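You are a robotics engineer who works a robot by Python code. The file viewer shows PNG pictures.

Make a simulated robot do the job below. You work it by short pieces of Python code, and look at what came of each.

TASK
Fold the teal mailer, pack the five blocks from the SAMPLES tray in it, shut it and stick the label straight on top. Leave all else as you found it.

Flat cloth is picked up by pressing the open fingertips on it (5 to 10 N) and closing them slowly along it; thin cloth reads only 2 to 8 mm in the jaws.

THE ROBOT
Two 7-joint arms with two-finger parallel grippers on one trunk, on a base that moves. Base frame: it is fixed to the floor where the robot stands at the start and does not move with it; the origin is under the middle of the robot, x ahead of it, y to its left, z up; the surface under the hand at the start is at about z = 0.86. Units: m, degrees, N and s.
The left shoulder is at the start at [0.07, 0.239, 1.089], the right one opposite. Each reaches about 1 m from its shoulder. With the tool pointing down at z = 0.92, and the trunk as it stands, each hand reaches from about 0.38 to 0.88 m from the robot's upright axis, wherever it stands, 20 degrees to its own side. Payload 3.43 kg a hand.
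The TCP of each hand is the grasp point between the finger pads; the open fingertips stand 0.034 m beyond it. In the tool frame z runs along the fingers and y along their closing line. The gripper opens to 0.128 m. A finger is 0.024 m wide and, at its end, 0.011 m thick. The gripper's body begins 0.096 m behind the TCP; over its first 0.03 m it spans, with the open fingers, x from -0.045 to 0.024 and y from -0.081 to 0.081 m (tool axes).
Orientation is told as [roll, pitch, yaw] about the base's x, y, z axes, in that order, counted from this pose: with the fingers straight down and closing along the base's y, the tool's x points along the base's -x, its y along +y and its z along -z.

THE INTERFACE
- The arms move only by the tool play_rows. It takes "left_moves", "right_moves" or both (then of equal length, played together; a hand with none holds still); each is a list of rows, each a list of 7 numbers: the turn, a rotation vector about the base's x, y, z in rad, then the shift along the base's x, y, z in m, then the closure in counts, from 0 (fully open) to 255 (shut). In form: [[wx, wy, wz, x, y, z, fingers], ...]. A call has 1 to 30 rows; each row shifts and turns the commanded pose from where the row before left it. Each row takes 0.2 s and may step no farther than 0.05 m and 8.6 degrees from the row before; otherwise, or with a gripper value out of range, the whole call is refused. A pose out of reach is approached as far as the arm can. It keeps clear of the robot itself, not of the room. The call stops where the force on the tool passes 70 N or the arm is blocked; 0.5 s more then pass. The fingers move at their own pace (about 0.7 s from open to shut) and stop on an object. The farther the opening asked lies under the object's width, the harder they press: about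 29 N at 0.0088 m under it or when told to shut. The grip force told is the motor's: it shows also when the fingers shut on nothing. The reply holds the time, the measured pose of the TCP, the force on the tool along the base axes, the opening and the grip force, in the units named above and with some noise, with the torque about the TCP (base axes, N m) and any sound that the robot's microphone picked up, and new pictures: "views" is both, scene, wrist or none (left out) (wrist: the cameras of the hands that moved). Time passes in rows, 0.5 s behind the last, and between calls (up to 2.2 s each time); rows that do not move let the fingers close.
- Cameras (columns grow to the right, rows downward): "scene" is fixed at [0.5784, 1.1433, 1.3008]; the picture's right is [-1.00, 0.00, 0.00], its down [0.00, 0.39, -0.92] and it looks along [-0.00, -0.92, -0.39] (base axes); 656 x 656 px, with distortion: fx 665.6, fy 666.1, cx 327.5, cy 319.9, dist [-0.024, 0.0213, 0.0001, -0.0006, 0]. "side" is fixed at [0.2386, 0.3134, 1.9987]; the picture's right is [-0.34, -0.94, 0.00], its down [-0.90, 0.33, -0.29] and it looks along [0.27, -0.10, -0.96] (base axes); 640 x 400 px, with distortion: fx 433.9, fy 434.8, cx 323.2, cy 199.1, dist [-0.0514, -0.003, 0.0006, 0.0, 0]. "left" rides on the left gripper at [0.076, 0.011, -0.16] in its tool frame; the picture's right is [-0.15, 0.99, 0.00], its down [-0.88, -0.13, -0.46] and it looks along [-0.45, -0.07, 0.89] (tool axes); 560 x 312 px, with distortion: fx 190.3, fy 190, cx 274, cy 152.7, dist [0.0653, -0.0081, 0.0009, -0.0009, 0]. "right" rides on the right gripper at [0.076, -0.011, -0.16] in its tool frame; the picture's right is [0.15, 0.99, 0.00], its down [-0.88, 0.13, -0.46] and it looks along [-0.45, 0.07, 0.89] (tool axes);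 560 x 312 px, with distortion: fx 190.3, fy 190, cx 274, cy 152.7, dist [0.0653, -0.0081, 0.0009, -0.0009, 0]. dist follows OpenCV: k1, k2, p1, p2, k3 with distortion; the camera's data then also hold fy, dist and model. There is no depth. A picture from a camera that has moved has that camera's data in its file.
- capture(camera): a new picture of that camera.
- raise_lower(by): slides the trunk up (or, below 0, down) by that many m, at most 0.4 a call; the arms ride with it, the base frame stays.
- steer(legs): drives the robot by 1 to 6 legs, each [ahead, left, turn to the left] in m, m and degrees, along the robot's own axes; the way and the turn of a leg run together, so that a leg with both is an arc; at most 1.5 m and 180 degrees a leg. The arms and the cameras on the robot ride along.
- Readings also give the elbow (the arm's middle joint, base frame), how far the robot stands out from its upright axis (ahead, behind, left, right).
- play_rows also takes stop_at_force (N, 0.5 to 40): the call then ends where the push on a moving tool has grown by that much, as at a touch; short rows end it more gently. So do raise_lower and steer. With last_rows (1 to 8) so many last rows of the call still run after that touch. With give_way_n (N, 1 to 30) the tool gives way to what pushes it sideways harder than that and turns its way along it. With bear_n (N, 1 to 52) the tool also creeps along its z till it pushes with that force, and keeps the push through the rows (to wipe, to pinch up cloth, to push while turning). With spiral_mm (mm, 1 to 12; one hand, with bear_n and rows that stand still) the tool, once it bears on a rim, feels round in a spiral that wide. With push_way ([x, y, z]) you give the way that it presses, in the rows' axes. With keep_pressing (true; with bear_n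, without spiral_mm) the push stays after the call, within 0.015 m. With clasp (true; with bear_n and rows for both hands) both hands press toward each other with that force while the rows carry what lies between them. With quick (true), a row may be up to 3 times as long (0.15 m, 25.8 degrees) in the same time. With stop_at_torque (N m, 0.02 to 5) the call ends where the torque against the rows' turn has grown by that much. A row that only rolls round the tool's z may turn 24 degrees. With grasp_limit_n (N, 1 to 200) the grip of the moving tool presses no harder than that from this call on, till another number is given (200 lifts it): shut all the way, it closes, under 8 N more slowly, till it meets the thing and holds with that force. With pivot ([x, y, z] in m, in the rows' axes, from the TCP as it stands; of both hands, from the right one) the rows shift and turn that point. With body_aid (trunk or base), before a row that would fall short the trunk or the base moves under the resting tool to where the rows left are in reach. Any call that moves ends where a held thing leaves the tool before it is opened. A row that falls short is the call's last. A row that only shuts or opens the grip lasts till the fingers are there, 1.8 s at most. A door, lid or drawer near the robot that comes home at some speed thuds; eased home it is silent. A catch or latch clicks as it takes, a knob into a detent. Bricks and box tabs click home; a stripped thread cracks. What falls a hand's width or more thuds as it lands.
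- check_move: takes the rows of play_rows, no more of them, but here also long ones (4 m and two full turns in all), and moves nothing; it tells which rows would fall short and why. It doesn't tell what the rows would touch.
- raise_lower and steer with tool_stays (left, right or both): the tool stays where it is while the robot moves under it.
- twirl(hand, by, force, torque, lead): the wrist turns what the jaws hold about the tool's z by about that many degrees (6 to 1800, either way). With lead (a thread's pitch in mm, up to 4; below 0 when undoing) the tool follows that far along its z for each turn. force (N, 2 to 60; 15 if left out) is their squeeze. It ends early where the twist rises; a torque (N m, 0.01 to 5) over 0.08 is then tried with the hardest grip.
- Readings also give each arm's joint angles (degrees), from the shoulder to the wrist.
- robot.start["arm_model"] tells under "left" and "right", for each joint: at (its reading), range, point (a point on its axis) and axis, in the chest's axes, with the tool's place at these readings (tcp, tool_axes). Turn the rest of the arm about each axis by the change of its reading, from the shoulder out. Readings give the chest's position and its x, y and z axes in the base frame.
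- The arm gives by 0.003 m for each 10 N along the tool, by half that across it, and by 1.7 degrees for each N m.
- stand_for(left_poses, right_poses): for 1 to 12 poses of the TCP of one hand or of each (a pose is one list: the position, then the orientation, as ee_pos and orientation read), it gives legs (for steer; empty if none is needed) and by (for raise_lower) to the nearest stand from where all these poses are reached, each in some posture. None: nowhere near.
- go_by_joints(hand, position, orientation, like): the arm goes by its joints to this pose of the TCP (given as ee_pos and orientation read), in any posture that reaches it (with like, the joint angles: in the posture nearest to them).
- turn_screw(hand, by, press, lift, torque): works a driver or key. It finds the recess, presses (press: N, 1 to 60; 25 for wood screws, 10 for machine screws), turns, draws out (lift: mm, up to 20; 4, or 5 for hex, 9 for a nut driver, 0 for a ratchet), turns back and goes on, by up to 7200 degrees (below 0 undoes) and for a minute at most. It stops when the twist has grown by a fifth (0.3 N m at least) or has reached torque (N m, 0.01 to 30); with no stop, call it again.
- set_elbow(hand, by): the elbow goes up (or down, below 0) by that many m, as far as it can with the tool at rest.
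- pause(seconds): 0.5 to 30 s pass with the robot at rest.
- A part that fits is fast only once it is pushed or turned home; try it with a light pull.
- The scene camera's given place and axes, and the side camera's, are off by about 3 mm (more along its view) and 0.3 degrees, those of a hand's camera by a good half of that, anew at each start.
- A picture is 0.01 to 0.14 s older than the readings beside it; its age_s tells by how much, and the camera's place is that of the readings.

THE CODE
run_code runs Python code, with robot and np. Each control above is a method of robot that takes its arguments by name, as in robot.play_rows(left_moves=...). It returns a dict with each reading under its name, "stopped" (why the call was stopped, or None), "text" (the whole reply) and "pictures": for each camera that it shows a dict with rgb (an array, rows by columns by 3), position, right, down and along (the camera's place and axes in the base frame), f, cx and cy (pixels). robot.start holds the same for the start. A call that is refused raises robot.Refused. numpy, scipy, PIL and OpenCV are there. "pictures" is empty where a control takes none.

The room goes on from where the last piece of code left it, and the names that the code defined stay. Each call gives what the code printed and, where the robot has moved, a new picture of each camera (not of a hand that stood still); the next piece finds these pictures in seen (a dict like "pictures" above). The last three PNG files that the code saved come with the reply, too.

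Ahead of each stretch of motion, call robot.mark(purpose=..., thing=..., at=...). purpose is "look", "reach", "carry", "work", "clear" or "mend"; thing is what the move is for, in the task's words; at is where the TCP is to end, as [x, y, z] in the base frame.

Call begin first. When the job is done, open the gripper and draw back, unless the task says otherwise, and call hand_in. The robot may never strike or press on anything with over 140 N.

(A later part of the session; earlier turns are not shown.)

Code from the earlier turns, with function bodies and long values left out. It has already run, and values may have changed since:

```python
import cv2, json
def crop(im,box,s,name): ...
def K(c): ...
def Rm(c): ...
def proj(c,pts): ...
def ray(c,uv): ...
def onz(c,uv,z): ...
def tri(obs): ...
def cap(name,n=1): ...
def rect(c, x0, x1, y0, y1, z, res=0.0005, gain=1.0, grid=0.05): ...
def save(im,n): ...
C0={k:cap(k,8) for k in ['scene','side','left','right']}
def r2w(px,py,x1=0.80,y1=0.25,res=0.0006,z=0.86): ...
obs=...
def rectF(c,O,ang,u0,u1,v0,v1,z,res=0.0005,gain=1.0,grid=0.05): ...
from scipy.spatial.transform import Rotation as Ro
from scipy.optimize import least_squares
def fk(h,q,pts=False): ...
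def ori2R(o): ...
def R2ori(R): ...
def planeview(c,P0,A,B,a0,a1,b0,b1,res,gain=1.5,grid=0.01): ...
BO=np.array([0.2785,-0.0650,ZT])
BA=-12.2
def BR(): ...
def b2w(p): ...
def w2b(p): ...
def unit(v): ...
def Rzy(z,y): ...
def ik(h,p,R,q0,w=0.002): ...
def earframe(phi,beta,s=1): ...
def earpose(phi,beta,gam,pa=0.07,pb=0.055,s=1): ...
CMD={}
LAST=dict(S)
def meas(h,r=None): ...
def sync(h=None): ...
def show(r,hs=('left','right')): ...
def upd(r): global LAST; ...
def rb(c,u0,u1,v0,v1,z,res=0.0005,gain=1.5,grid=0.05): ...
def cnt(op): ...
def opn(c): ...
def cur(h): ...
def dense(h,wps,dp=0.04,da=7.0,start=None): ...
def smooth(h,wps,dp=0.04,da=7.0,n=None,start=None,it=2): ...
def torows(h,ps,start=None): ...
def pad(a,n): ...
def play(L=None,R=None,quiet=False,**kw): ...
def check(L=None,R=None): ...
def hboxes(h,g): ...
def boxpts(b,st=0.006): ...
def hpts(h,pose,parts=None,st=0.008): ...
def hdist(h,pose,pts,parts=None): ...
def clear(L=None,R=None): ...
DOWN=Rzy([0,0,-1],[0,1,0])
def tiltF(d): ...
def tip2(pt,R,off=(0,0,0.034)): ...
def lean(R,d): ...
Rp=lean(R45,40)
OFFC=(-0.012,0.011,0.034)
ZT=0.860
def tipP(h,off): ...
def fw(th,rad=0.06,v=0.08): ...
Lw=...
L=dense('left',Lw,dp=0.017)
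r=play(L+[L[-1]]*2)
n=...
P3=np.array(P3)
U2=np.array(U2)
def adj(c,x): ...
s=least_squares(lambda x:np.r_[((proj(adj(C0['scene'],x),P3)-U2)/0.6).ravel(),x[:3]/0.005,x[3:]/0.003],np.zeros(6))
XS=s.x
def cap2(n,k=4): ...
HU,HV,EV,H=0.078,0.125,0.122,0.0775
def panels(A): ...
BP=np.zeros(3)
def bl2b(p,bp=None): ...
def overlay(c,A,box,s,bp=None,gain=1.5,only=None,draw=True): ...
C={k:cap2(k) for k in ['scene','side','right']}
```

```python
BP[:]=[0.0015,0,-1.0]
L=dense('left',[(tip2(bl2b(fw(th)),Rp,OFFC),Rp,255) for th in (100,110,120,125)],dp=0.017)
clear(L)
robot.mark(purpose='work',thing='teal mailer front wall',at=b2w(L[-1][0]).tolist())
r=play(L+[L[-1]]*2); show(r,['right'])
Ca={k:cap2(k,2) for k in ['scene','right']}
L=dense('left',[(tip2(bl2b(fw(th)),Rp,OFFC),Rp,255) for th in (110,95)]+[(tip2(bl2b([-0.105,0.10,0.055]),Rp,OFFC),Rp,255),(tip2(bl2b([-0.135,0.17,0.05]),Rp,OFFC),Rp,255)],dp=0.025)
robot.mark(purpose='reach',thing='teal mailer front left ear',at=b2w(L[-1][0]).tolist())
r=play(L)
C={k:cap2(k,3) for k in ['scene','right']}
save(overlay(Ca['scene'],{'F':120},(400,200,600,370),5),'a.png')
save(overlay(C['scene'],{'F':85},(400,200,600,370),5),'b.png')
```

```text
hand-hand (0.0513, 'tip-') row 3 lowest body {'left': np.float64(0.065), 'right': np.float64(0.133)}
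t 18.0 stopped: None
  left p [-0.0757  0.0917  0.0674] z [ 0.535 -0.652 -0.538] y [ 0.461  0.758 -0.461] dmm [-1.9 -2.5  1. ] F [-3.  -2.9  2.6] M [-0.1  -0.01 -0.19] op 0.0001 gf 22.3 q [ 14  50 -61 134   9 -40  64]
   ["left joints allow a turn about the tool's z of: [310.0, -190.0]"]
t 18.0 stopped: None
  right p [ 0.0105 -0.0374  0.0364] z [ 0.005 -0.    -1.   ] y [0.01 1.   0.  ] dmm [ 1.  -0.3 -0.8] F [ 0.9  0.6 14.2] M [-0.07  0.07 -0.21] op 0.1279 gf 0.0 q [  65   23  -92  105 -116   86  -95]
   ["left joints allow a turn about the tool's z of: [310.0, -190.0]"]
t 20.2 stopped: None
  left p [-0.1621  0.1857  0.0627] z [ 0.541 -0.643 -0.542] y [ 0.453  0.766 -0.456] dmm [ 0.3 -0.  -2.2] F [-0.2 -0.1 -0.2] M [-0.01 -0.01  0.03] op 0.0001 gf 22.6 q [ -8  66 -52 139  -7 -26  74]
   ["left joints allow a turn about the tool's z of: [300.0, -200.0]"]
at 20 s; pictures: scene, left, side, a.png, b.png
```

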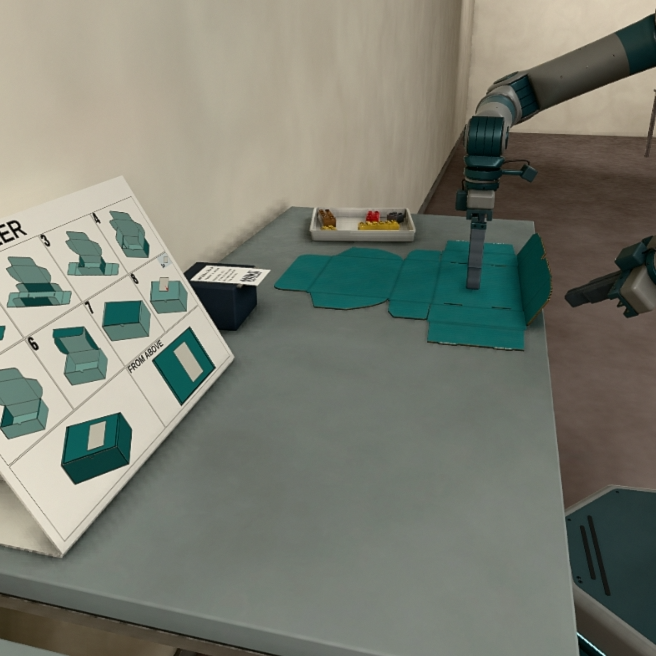

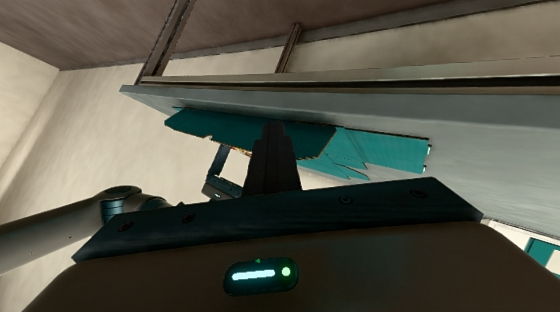

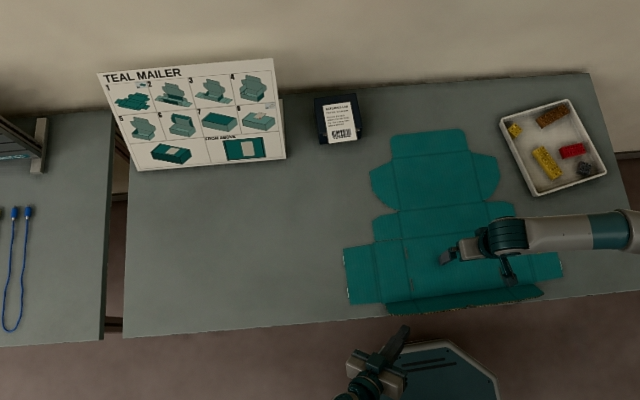

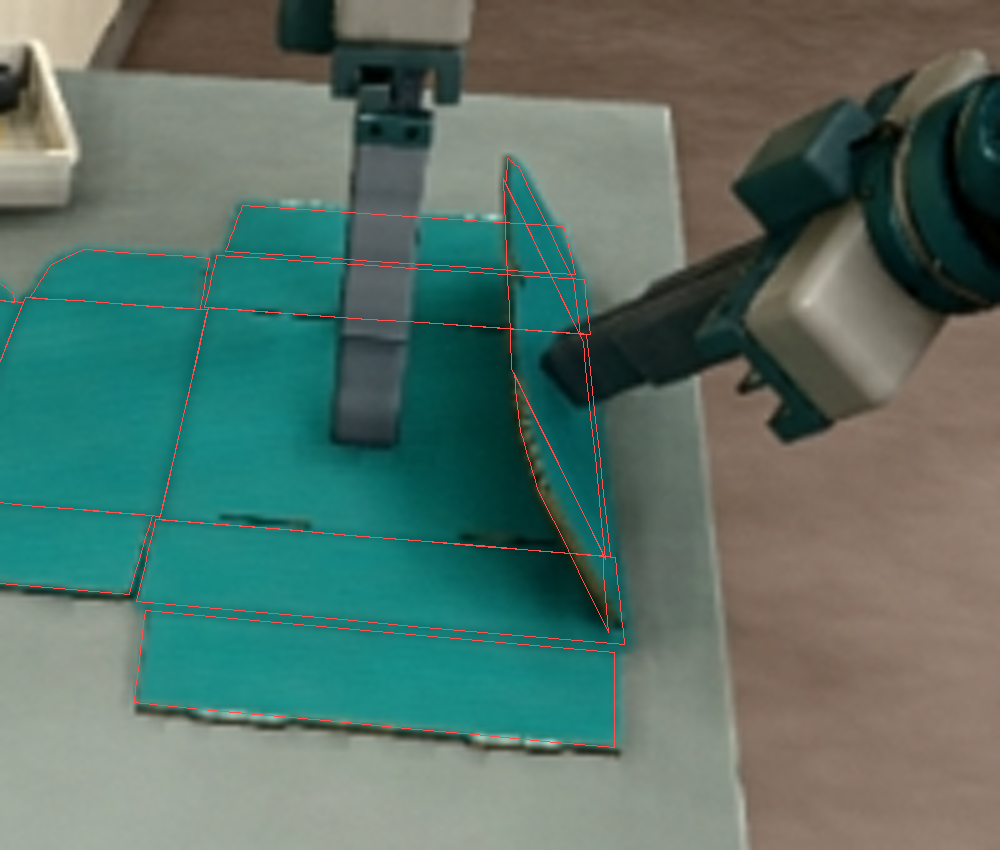

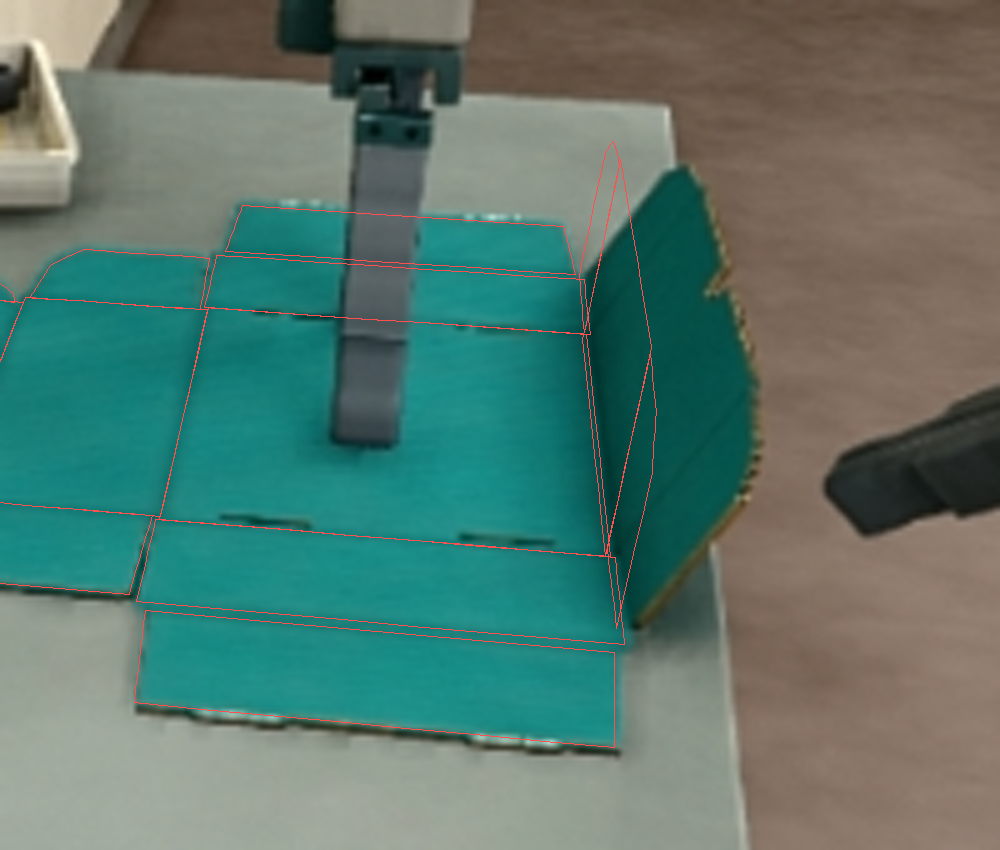

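```python
C={k:cap2(k,4) for k in ['scene','right','side']}
save(overlay(C['scene'],{'F':55},(400,200,600,370),5),'a.png')
save(overlay(C['right'],{'F':55},(0,0,560,200),2),'b.png')
save(overlay(C['side'],{'F':55},(330,200,600,340),4,gain=2),'c.png')
```

```text
at 20 s; pictures: a.png, b.png, c.png
```

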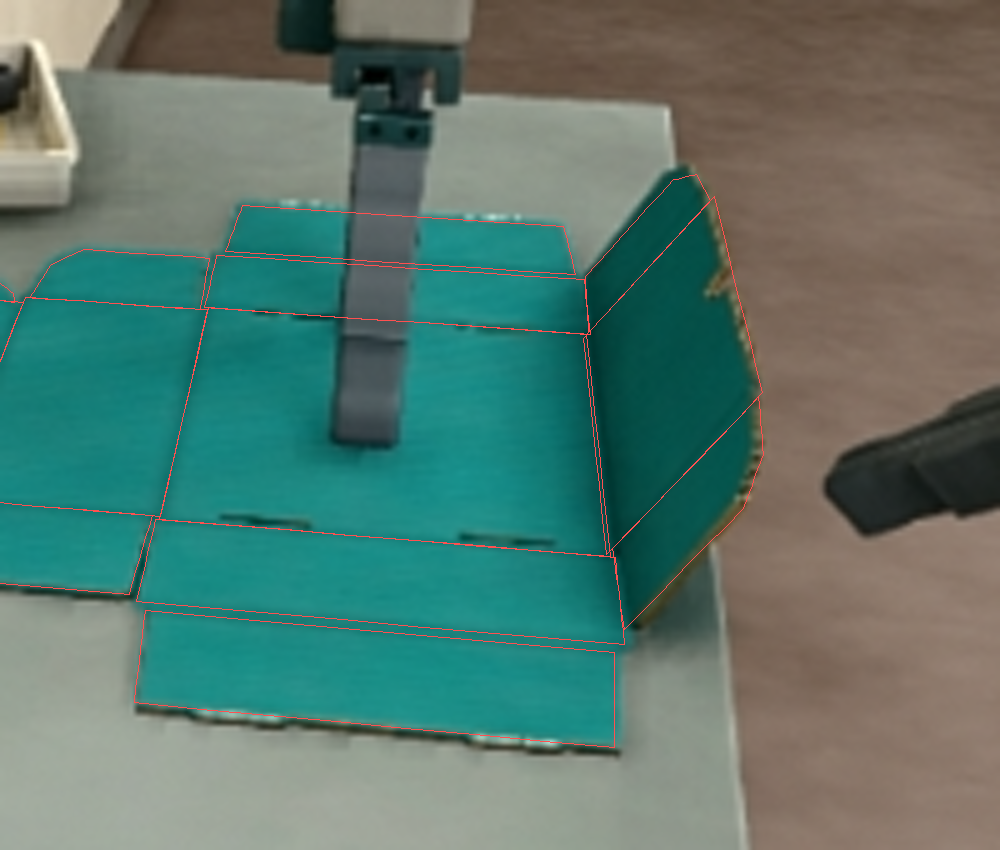

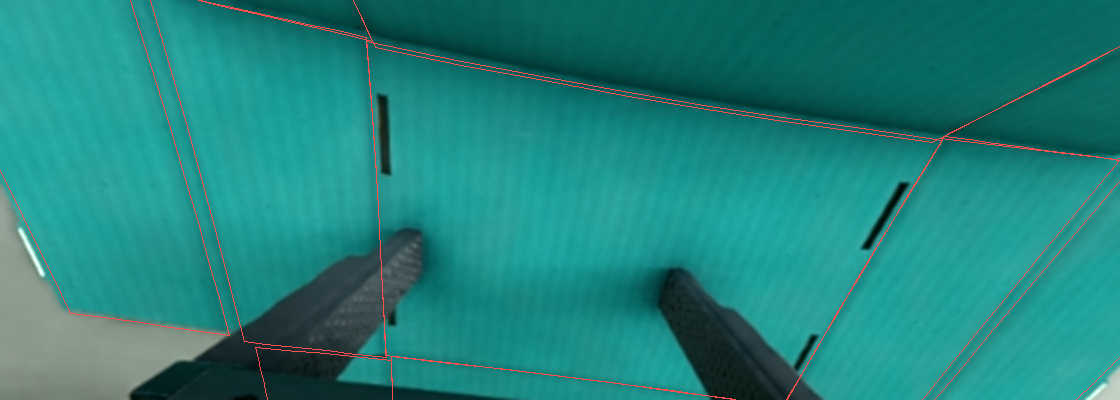

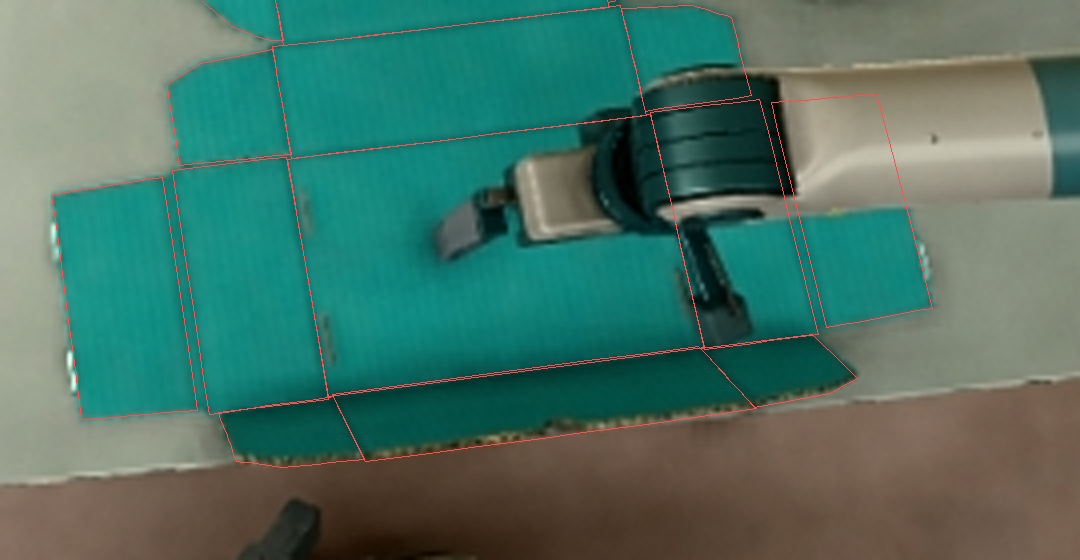

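```python
import inspect
HZ=0.003
def Tm(ax,pt,a):
    R=Ro.from_rotvec(np.array(ax,float)*np.radians(a)).as_matrix(); pt=np.array([pt[0],pt[1],HZ]); M=np.eye(4); M[:3,:3]=R; M[:3,3]=pt-R@pt; return M
POLY={'base':[(-HU,-HV),(HU,-HV),(HU,HV),(-HU,HV)],'lid':[(HU+H,-.114),(.3075,-.114),(.3075,.114),(HU+H,.114)],
 'tuck':[(.3075,-.109),(.362,-.109),(.378,-.093),(.378,.093),(.362,.109),(.3075,.109)]}
for nm,d in (('F',-1),('B',1)):
    POLY[nm]=[(d*HU,-EV),(d*(HU+.077),-EV),(d*(HU+.077),EV),(d*HU,EV)]
    for sn,s in (('L',1),('R',-1)): POLY[nm+sn]=[(d*.081,s*EV),(d*.0825,s*.197),(d*.138,s*.197),(d*.150,s*.172),(d*.1535,s*EV)]
for sn,s in (('L',1),('R',-1)):
    POLY['W'+sn]=[(u,s*v) for u,v in [(.159,.114),(.161,.126),(.173,.147),(.195,.166),(.224,.183),(.277,.183),(.301,.114)]]
    POLY['S'+sn]=[(-.0795,s*HV),(.0795,s*HV),(.0795,s*.2025),(-.0795,s*.2025)]
    POLY['I'+sn]=[(-.076,s*.2095),(.076,s*.2095),(.073,s*.284),(-.073,s*.284)]
def frames(A):
    g=lambda k:A.get(k,0); F={'base':np.eye(4)}
    for nm,d in (('F',-1),('B',1)):
        F[nm]=Tm([0,-d,0],(d*HU,0),g(nm))
        for sn,s in (('L',1),('R',-1)): F[nm+sn]=F[nm]@Tm([s,0,0],(0,s*EV),g(nm+sn))
    F['lid']=F['B']@Tm([0,-1,0],(HU+H,0),g('lid')); F['tuck']=F['lid']@Tm([0,-1,0],(.3075,0),g('tuck'))
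    for sn,s in (('L',1),('R',-1)):
        F['W'+sn]=F['lid']@Tm([s,0,0],(0,s*.114),g('W'+sn))
        F['S'+sn]=Tm([s,0,0],(0,s*HV),g('S'+sn))
        F['I'+sn]=F['S'+sn]@Tm([s,0,0],(0,s*.2025),g('I'+sn)/2)@Tm([s,0,0],(0,s*.2095),g('I'+sn)/2)
    return F
def panels(A): return {n:(np.array([[u,v,0.003,1] for u,v in POLY[n]])@M.T)[:,:3] for n,M in frames(A).items()}
from matplotlib.path import Path as MP
SAMP={}
for n,po in POLY.items():
    po=np.array(po); gx,gy=np.meshgrid(np.arange(po[:,0].min(),po[:,0].max(),0.005),np.arange(po[:,1].min(),po[:,1].max(),0.005))
    q=np.c_[gx.ravel(),gy.ravel()]; q=q[MP(po).contains_points(q)]
    q=np.vstack([q]+[np.linspace(po[i],po[(i+1)%len(po)],int(np.linalg.norm(po[i]-po[(i+1)%len(po)])/0.003)+2) for i in range(len(po))])
    SAMP[n]=np.c_[q,np.full(len(q),0.0015),np.ones(len(q))]
def pp(A,n,u,v,z=0.0):
    """point of a panel (flat coords; z=0 outer face, .003 inner) and its inner normal, box frame"""
    M=frames(A)[n]; Rz=Ro.from_euler('z',BP[2],degrees=True).as_matrix()
    return bl2b((M@np.array([u,v,z,1]))[:3]),Rz@M[:3,2]
def pdist(h,pose,A,parts=None,thr=0.012):
    o={}
    for n,M in frames(A).items():
        d=hdist(h,pose,bl2b((SAMP[n]@M.T)[:,:3]),parts)
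        if d[0]-0.0015<thr: o[n]=(round(d[0]-0.0015,4),d[1])
    return o
def touch(pt,n,R,g=255,depth=0.0):
    """closed fingertip centred at pt (in the panel's plane), pushing along n"""
    o=opn(g)/2+0.011; cs=np.array([[x,y,0] for x in(-.012,.012) for y in(-o,o)])@R.T
    c=cs[np.argmax(cs@n)]; w=np.exp((cs@n-(cs@n).max())/0.002); cm=(cs*w[:,None]).sum(0)/w.sum(); cm=cm+n*((c-cm)@n)
    return np.asarray(pt)-cm-0.034*R[:,2]+n*depth
sync('left')
wps=[]
for th,ti in ((60,45),(80,45),(100,42),(120,38),(135,34),(148,31),(156,30)):
    Rq=lean(tiltF(ti),35); pt,n=pp({'F':th},'F',-0.078-0.06,0.085); wps.append((touch(pt,n,Rq),Rq,255))
    print(th,pdist('left',wps[-1],{'F':th}))
pt,n=pp({'F':57},'F',-0.14,0.10); wps=[(touch(pt,n,Rp,depth=-0.012),Rp,255)]+wps[1:]
L=dense('left',wps,dp=0.022); clear(L); check(L)
robot.mark(purpose='work',thing='teal mailer front wall',at=b2w(L[-1][0]).tolist())
r=play(L+[L[-1]]*2); show(r,['right'])
Ca={k:cap2(k,2) for k in ['scene']}
back=[wps[4],wps[3],wps[2],wps[1],(tip2(bl2b([-0.125,0.15,0.055]),Rp,OFFC),Rp,255)]
L=smooth('left',back,dp=0.025,it=1)
robot.mark(purpose='reach',thing='teal mailer front left ear',at=b2w(L[-1][0]).tolist())
r=play(L)
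C={k:cap2(k,3) for k in ['scene','right']}
save(overlay(Ca['scene'],{'F':152},(400,200,600,370),5),'a.png')
save(overlay(C['scene'],{'F':80},(400,200,600,370),5),'b.png')
```

```text
Traceback (most recent call last):
  File "code17", line 27, in <module>
    from matplotlib.path import Path as MP
ModuleNotFoundError: No module named 'matplotlib'
at 20 s; pictures: none, as the robot has not moved
```

```python
SAMP={}
for n,po in POLY.items():
    po=np.array(po); gx,gy=np.meshgrid(np.arange(po[:,0].min(),po[:,0].max(),0.005),np.arange(po[:,1].min(),po[:,1].max(),0.005))
    q=np.c_[gx.ravel(),gy.ravel()]; cn=(po*1000).astype(np.float32).reshape(-1,1,2)
    q=q[[cv2.pointPolygonTest(cn,(float(a*1000),float(b*1000)),False)>0 for a,b in q]]
    q=np.vstack([q]+[np.linspace(po[i],po[(i+1)%len(po)],int(np.linalg.norm(po[i]-po[(i+1)%len(po)])/0.003)+2) for i in range(len(po))])
    SAMP[n]=np.c_[q,np.full(len(q),0.0015),np.ones(len(q))]
def pp(A,n,u,v,z=0.0):
    """point of a panel (flat coords; z=0 outer face, .003 inner) and its inner normal, box frame"""
    M=frames(A)[n]; Rz=Ro.from_euler('z',BP[2],degrees=True).as_matrix()
    return bl2b((M@np.array([u,v,z,1]))[:3]),Rz@M[:3,2]
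def pdist(h,pose,A,parts=None,thr=0.012):
    o={}
    for n,M in frames(A).items():
        d=hdist(h,pose,bl2b((SAMP[n]@M.T)[:,:3]),parts)
        if d[0]-0.0015<thr: o[n]=(round(d[0]-0.0015,4),d[1])
    return o
def touch(pt,n,R,g=255,depth=0.0):
    """closed fingertip centred at pt (in the panel's plane), pushing along n"""
    o=opn(g)/2+0.011; cs=np.array([[x,y,0] for x in(-.012,.012) for y in(-o,o)])@R.T
    c=cs[np.argmax(cs@n)]; w=np.exp((cs@n-(cs@n).max())/0.002); cm=(cs*w[:,None]).sum(0)/w.sum(); cm=cm+n*((c-cm)@n)
    return np.asarray(pt)-cm-0.034*R[:,2]+n*depth
sync('left')
wps=[]
for th,ti in ((60,45),(80,45),(100,42),(120,38),(135,34),(148,31),(155,30)):
    Rq=lean(tiltF(ti),35); pt,n=pp({'F':th},'F',-0.078-0.06,0.085); wps.append((touch(pt,n,Rq),Rq,255))
    print(th,wps[-1][0].round(3),pdist('left',wps[-1],{'F':th}),pdist('right',cur('right'),{'F':th}))
pt,n=pp({'F':57},'F',-0.14,0.10); wps=[(touch(pt,n,Rp,depth=-0.012),Rp,255)]+wps[1:]
L=dense('left',wps,dp=0.022); clear(L); check(L)
```

```text
60 [-0.139  0.101  0.067] {'F': (0.0002, 'tip+')} {'base': (0.0001, 'tip-'), 'SR': (0.0115, 'tip-')}
80 [-0.121  0.098  0.077] {'F': (0.0011, 'tip+')} {'base': (0.0001, 'tip-'), 'SR': (0.0115, 'tip-')}
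100 [-0.099  0.097  0.08 ] {'F': (0.0013, 'tip+')} {'base': (0.0001, 'tip-'), 'SR': (0.0115, 'tip-')}
120 [-0.078  0.096  0.076] {'F': (0.0013, 'tip+')} {'base': (0.0001, 'tip-'), 'SR': (0.0115, 'tip-')}
135 [-0.062  0.096  0.071] {'F': (0.0009, 'tip+')} {'base': (0.0001, 'tip-'), 'SR': (0.0115, 'tip-')}
148 [-0.044  0.096  0.066] {'F': (0.001, 'tip+')} {'base': (0.0001, 'tip-'), 'F': (0.0064, 'fin+'), 'FR': (0.0112, 'fin-'), 'SR': (0.0115, 'tip-')}
155 [-0.034  0.096  0.064] {'F': (0.0011, 'tip+')} {'base': (0.0001, 'tip-'), 'F': (0.0027, 'tip+'), 'FR': (0.0114, 'tip-'), 'SR': (0.0115, 'tip-')}
hand-hand (0.0248, 'tip-') row 10 lowest body {'left': np.float64(0.058), 'right': np.float64(0.133)}
check(11): every row is in reach
at 20 s; pictures: scene, side
```

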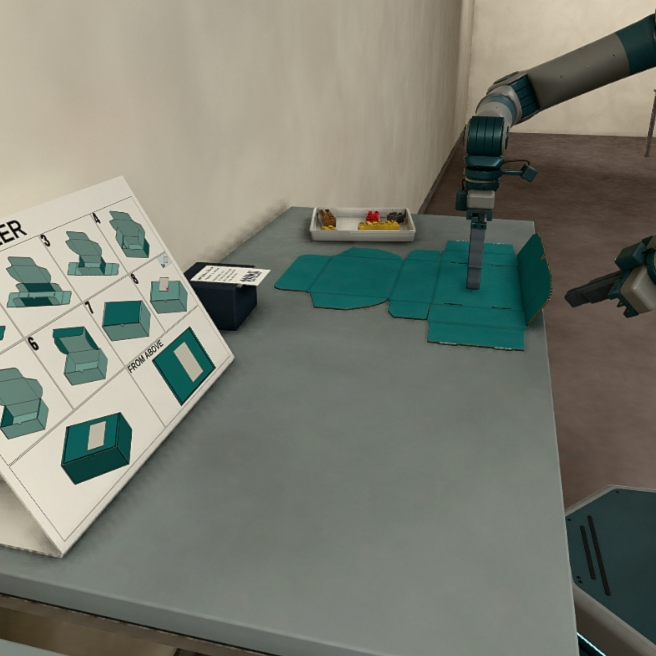

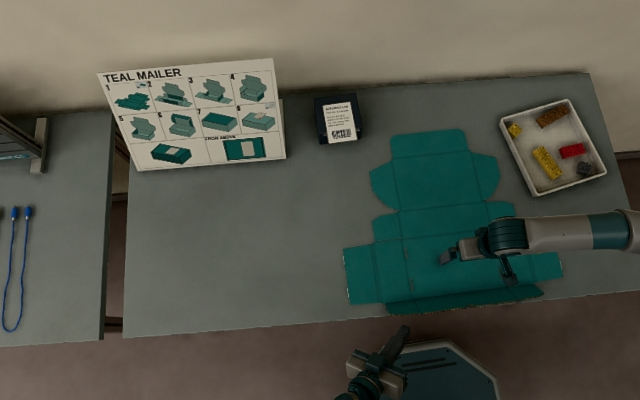

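```python
robot.mark(purpose='work',thing='teal mailer front wall',at=b2w(L[-1][0]).tolist())
r=play(L+[L[-1]]*2); show(r,['right'])
Ca={k:cap2(k,2) for k in ['scene']}
back=[wps[4],wps[3],wps[2],wps[1],(tip2(bl2b([-0.125,0.15,0.055]),Rp,OFFC),Rp,255)]
L=smooth('left',back,dp=0.025,it=1)
robot.mark(purpose='reach',thing='teal mailer front left ear',at=b2w(L[-1][0]).tolist())
r=play(L)
C={k:cap2(k,3) for k in ['scene','right']}
save(overlay(Ca['scene'],{'F':152},(400,200,600,370),5),'a.png')
save(overlay(C['scene'],{'F':80},(400,200,600,370),5),'b.png')
```

```text
t 23.2 stopped: None
  left p [-0.0387  0.0942  0.0665] z [ 0.407 -0.576 -0.709] y [ 0.288  0.818 -0.498] dmm [-4.5 -1.8  2.5] F [-8.4 -0.1  3.8] M [-0.08  0.08 -0.09] op 0.0001 gf 22.9 q [ 25  47 -60 131  32 -55  62]
   ["left joints allow a turn about the tool's z of: [320.0, -170.0]"]
t 23.2 stopped: None
  right p [ 0.0113 -0.0381  0.037 ] z [ 0.007 -0.    -1.   ] y [0.01 1.   0.  ] dmm [ 1.7 -1.  -0.2] F [ 3.   0.1 13.8] M [-0.15 -0.   -0.18] op 0.1278 gf 0.0 q [  65   23  -92  106 -116   86  -95]
   ["left joints allow a turn about the tool's z of: [320.0, -170.0]"]
t 25.1 stopped: None
  left p [-0.1542  0.1657  0.0712] z [ 0.539 -0.645 -0.542] y [ 0.452  0.764 -0.46 ] dmm [-1.4  0.1  1.3] F [-0.6 -0.9 -0.6] M [ 0.   -0.02 -0.02] op 0.0001 gf 23.0 q [ -4  64 -54 141  -3 -30  71]
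   ["left joints allow a turn about the tool's z of: [300.0, -200.0]"]
at 25 s; pictures: scene, left, side, a.png, b.png
```

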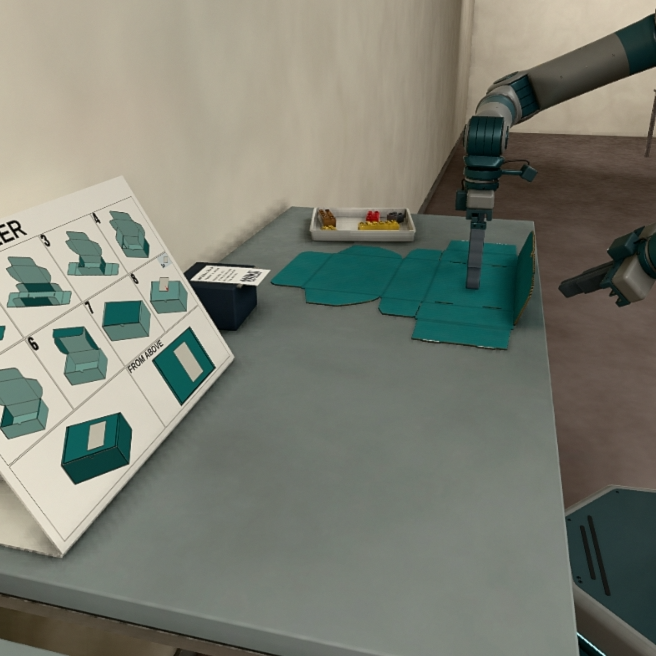

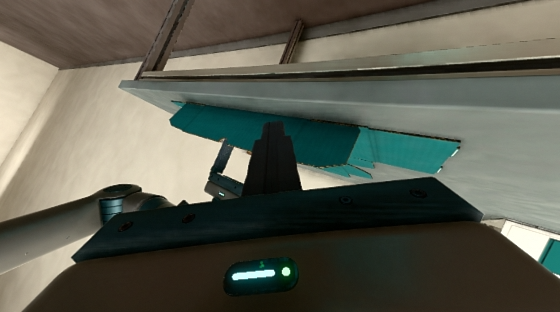

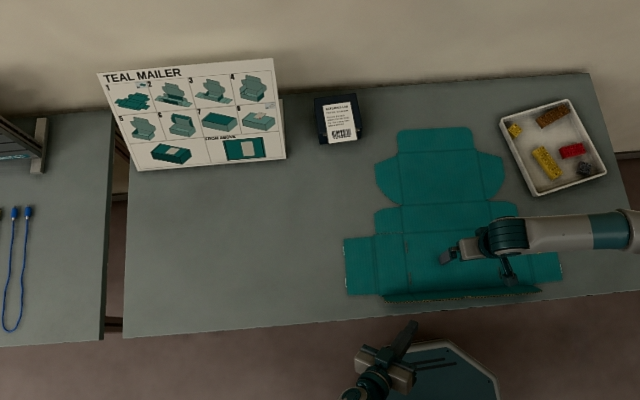

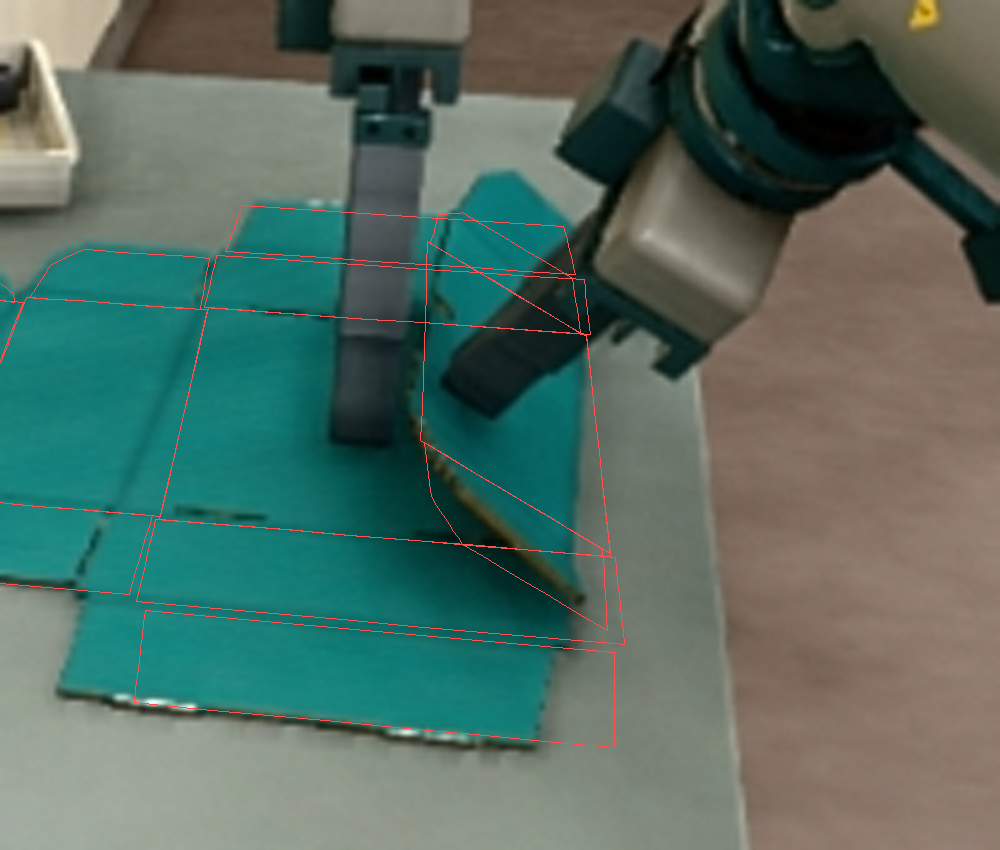

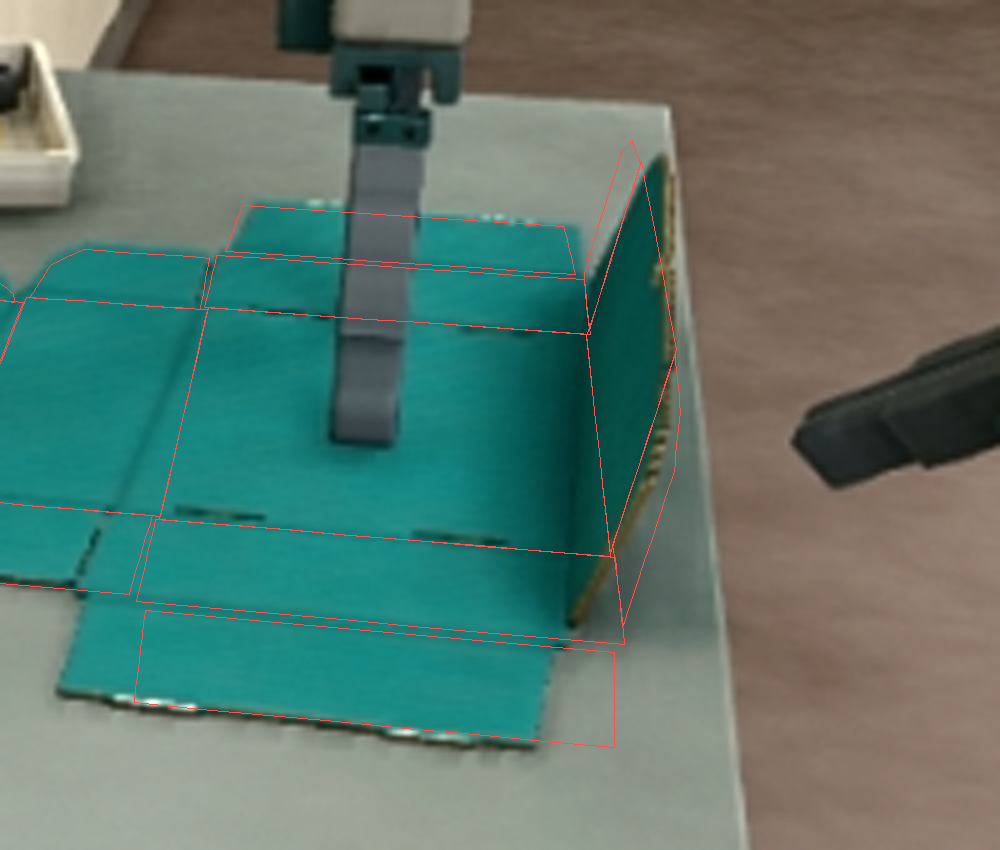

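```python
from scipy.ndimage import map_coordinates,gaussian_filter
from scipy.optimize import minimize
def teal(c):
    f=c.get('fl',c['rgb']).astype(float); return np.clip((f[...,1]-f[...,0])/(f[...,1]+12),0,0.8)
FREE={}
for n,po in POLY.items():
    po=np.array(po); ctr=po.mean(0); E=[]
    for i in range(len(po)):
        a,b=po[i],po[(i+1)%len(po)]; t=unit(b-a); nn=np.array([t[1],-t[0]]); nn*=np.sign(nn@(a-ctr))
        for q in np.linspace(a,b,max(3,int(np.linalg.norm(b-a)/0.006)+2))[1:-1]: E.append(np.r_[q,t])
    FREE[n]=np.array(E)
def edge_score(Cs,A,bp,only,T):
    sc=0; F=frames(A)
    for k,c in Cs.items():
        for n in only:
            E=FREE[n]; q=np.c_[E[:,:2],np.full(len(E),0.003),np.ones(len(E))]; q2=q.copy(); q2[:,:2]+=0.001*E[:,2:]
            a=proj(c,b2w(bl2b((q@F[n].T)[:,:3],bp))); b=proj(c,b2w(bl2b((q2@F[n].T)[:,:3],bp)))
            t=b-a; t/=np.linalg.norm(t,axis=1,keepdims=True)+1e-9
            gx=map_coordinates(T[k][1],[a[:,1],a[:,0]],order=1); gy=map_coordinates(T[k][0],[a[:,1],a[:,0]],order=1)
            sc+=np.abs(gx*t[:,1]-gy*t[:,0]).sum()
    return sc
def fitbox(Cs,A,free,only,bp=None,pose=True,sig=(3,1.5,0.8)):
    bp=np.array(BP if bp is None else bp,float); A=dict(A)
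    x=np.r_[bp[0]*500,bp[1]*500,bp[2]*2,[A[k]/2 for k in free]]
    x0=x.copy()
    def un(x):
        B=dict(A); B.update({k:x[3+i]*2 for i,k in enumerate(free)}); y=x if pose else x0
        return B,np.array([y[0]/500,y[1]/500,y[2]/2])
    for s in sig:
        T={k:np.gradient(gaussian_filter(teal(c),s)) for k,c in Cs.items()}
        x=minimize(lambda x:-edge_score(Cs,*un(x),only,T),x,method='Nelder-Mead',options={'initial_simplex':np.vstack([x,x+np.eye(len(x))*s*0.7]),'xatol':0.05,'fatol':1e-3,'maxfev':400}).x
    B,b=un(x); print('bp',b.round(4),{k:round(v,1) for k,v in B.items()}); return B,b
C={k:cap2(k,4) for k in ['scene','side','right']}
A,b=fitbox({'side':C['side']},{'F':73},[],['IL','IR','tuck','WL','WR','BL'],bp=[0.008,0,-5]); BP[:]=b
A,b=fitbox({'scene':C['scene']},{'F':73},['F'],['F','FL','FR'],pose=False)
A2,b=fitbox({'scene':Ca['scene']},{'F':142},['F'],['F','FL','FR'],pose=False)
save(overlay(C['scene'],A,(400,200,600,370),5),'a.png')
save(overlay(Ca['scene'],A2,(400,200,600,370),5),'b.png')
save(overlay(C['side'],A,(330,110,600,340),4,gain=2),'c.png')
```

```text
bp [ 1.1400e-02 -8.0000e-04 -4.3054e+00] {'F': 73}
bp [ 1.1400e-02 -8.0000e-04 -4.3054e+00] {'F': np.float64(70.5)}
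bp [ 1.1400e-02 -8.0000e-04 -4.3054e+00] {'F': np.float64(148.0)}
at 25 s; pictures: a.png, b.png, c.png
```

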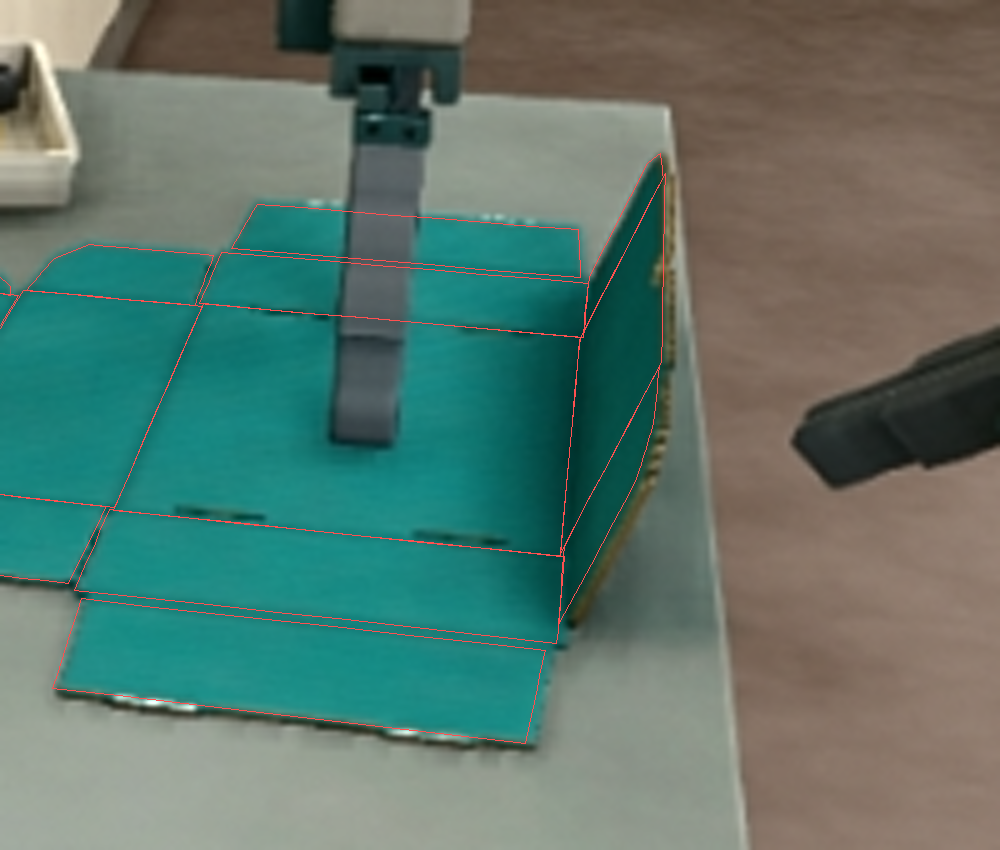

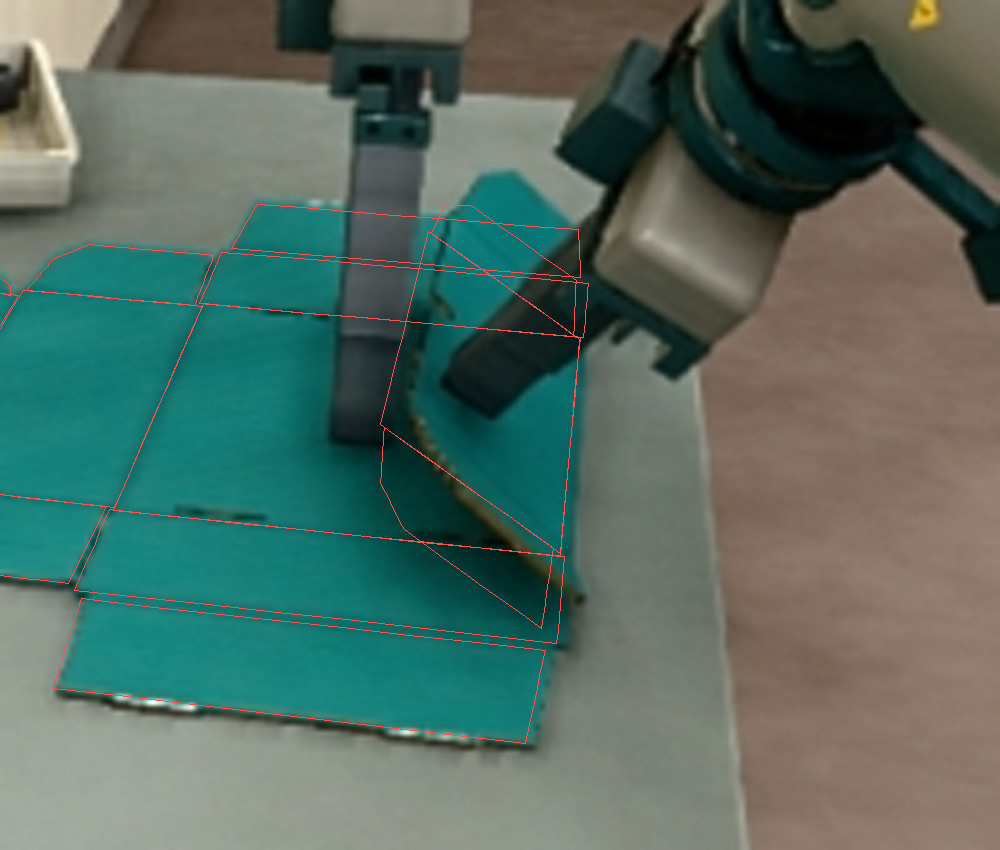

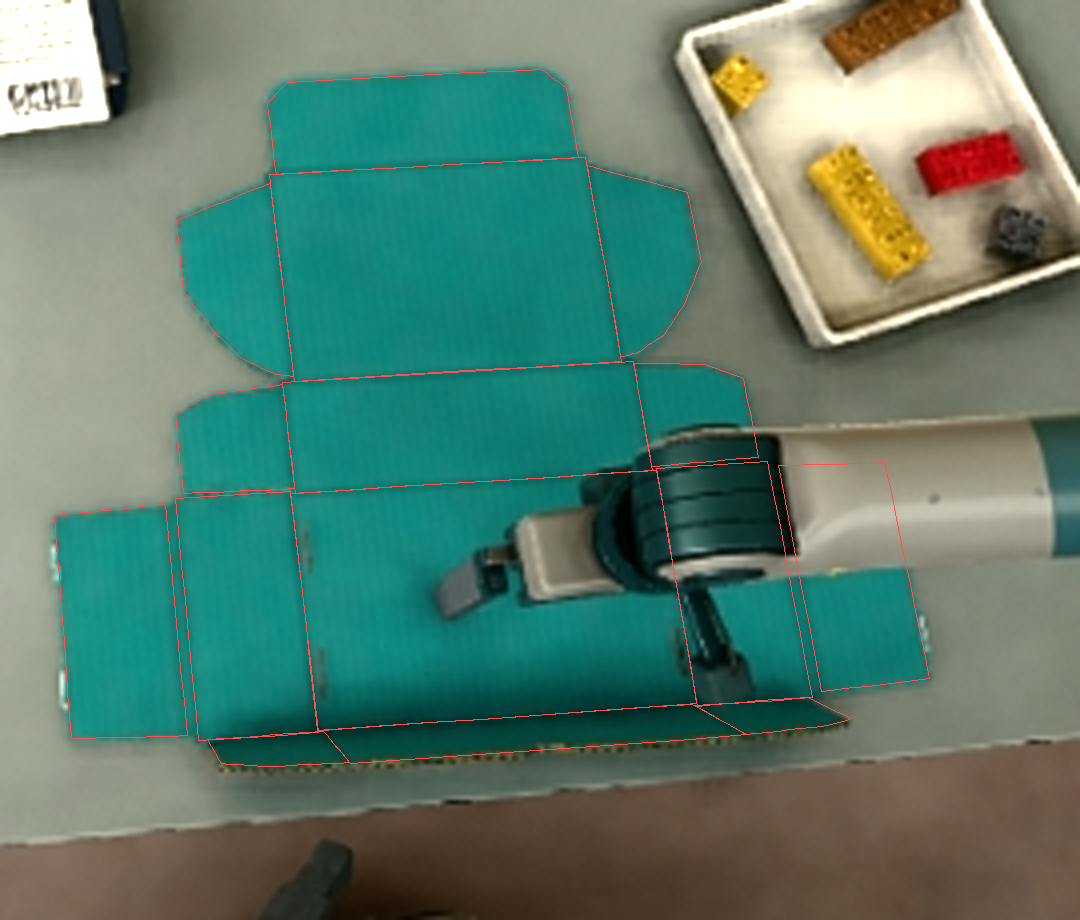

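```python
def rebase():
    global BA
    BO[:]=b2w([BP[0],BP[1],0]); BA+=BP[2]; BP[:]=0
rebase(); print(BO,BA)
AN={'F':71}
sync(); 
robot.mark(purpose='work',thing='teal mailer',at=CMD['right'][0].tolist())
r=play(R=[cur('right')]*2,bear_n=26,keep_pressing=True)
sync('left')
Rl=lean(DOWN,3.5); OP=0.07; gl=cnt(OP); OFFE=(0,OP/2,0.034)
Lw=[([-0.12,0.235,0.12],lean(tiltF(30),28),200),([0.03,0.21,0.11],lean(tiltF(8),8),gl),(tip2([0.116,0.205,0.03],Rl,OFFE),Rl,gl),(tip2([0.116,0.205,0.010],Rl,OFFE),Rl,gl)]
L=smooth('left',Lw,dp=0.035); clear(L); check(L)
print([pdist('left',p,AN) for p in L])
```

```text
[ 0.2894343  -0.06815164  0.86      ] -16.505366499032768
t 26.0 stopped: None
  right p [ 0.0027 -0.0371  0.0369] z [ 0.007  0.    -1.   ] y [-0.065  0.998  0.   ] dmm [-0.   0.1 -0.1] F [ 1.5 -4.4 25.1] M [-0.07  0.08 -0.18] op 0.1278 gf 0.0 q [  65   23  -92  105 -116   85  -95]
   ["right joints allow a turn about the tool's z of: [290.0, -80.0]"]
hand-hand (0.0672, 'body') row 9 lowest body {'left': np.float64(0.094), 'right': np.float64(0.133)}
check(11): every row is in reach
[{}, {}, {}, {}, {}, {}, {}, {}, {}, {}, {'BL': (0.0102, 'tip+')}]
at 26 s; pictures: scene, side
```

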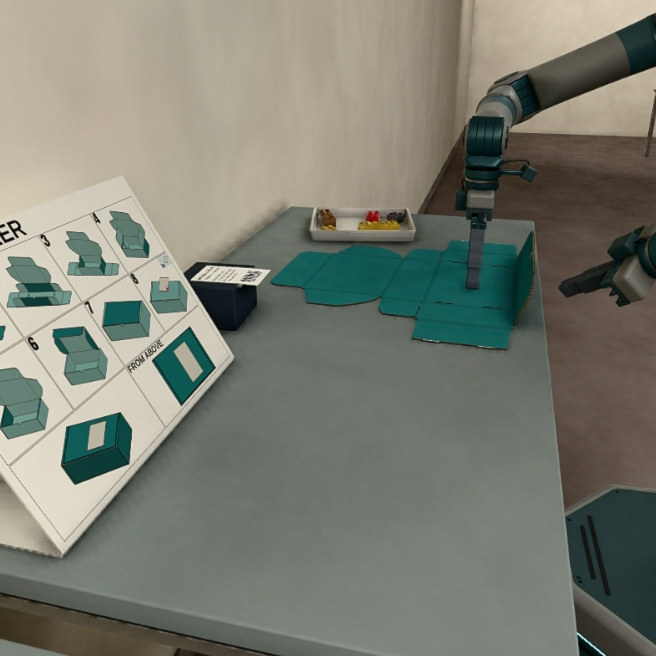

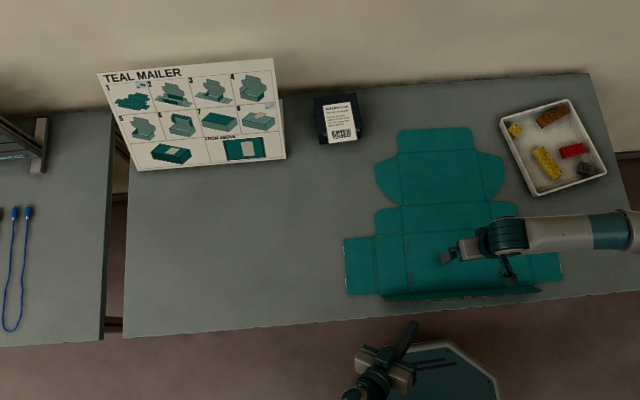

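```python
robot.mark(purpose='reach',thing='teal mailer back left ear',at=b2w(tip2([0.116,0.205,0.0],Rl,OFFE)).tolist())
r=play(L+[L[-1]]); sync('left')
print(tipP('left',OFFE))
L=dense('left',[(tip2([0.116,0.203,-0.004],Rl,OFFE),Rl,gl,4)])
r=play(L,stop_at_force=4)
print(tipP('left',OFFE),tipP('left',(0,OP/2+0.011,0.034)))
C={k:cap2(k,3) for k in ['scene','left']}
save(overlay(C['scene'],AN,(330,230,530,370),5),'a.png')
save(overlay(C['left'],AN,(130,30,430,210),4),'b.png')
```

```text
t 29.0 stopped: None
  left p [0.1168 0.1728 0.0457] z [-0.002 -0.059 -0.998] y [ 0.005  0.998 -0.059] dmm [ 0.8  0.6 -0.4] F [0.7 0.6 0.7] M [ 0.04 -0.03  0.01] op 0.0699 gf 0.1 q [ 57  29 -69  87  64 -89  48]
   ["left joints allow a turn about the tool's z of: [220.0, -150.0]"]
[0.11690493 0.20567519 0.00968418]
t 30.5 stopped: stopped in row 4 (left hand): the force on the tool changed by as much as was asked; the commanded pose now lies on the row's line, as far along as the tool got
  left p [0.1156 0.1704 0.0362] z [-0.    -0.061 -0.998] y [ 0.005  0.998 -0.061] dmm [-0.4  0.3  4.1] F [-0.3  0.7 -0.8] M [ 0.    0.   -0.02] op 0.0699 gf 0.1 q [ 57  28 -69  86  63 -89  47]
   ["left joints allow a turn about the tool's z of: [220.0, -150.0]", "stopped in row 4 (left hand): the force on the tool changed by as much as was asked; the commanded pose now lies on the row's line, as far along as the tool got"]
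[1.15781438e-01 2.03278859e-01 1.26717970e-04] [ 0.1158379   0.2142582  -0.00054482]
at 30 s; pictures: scene, left, side, a.png, b.png
```

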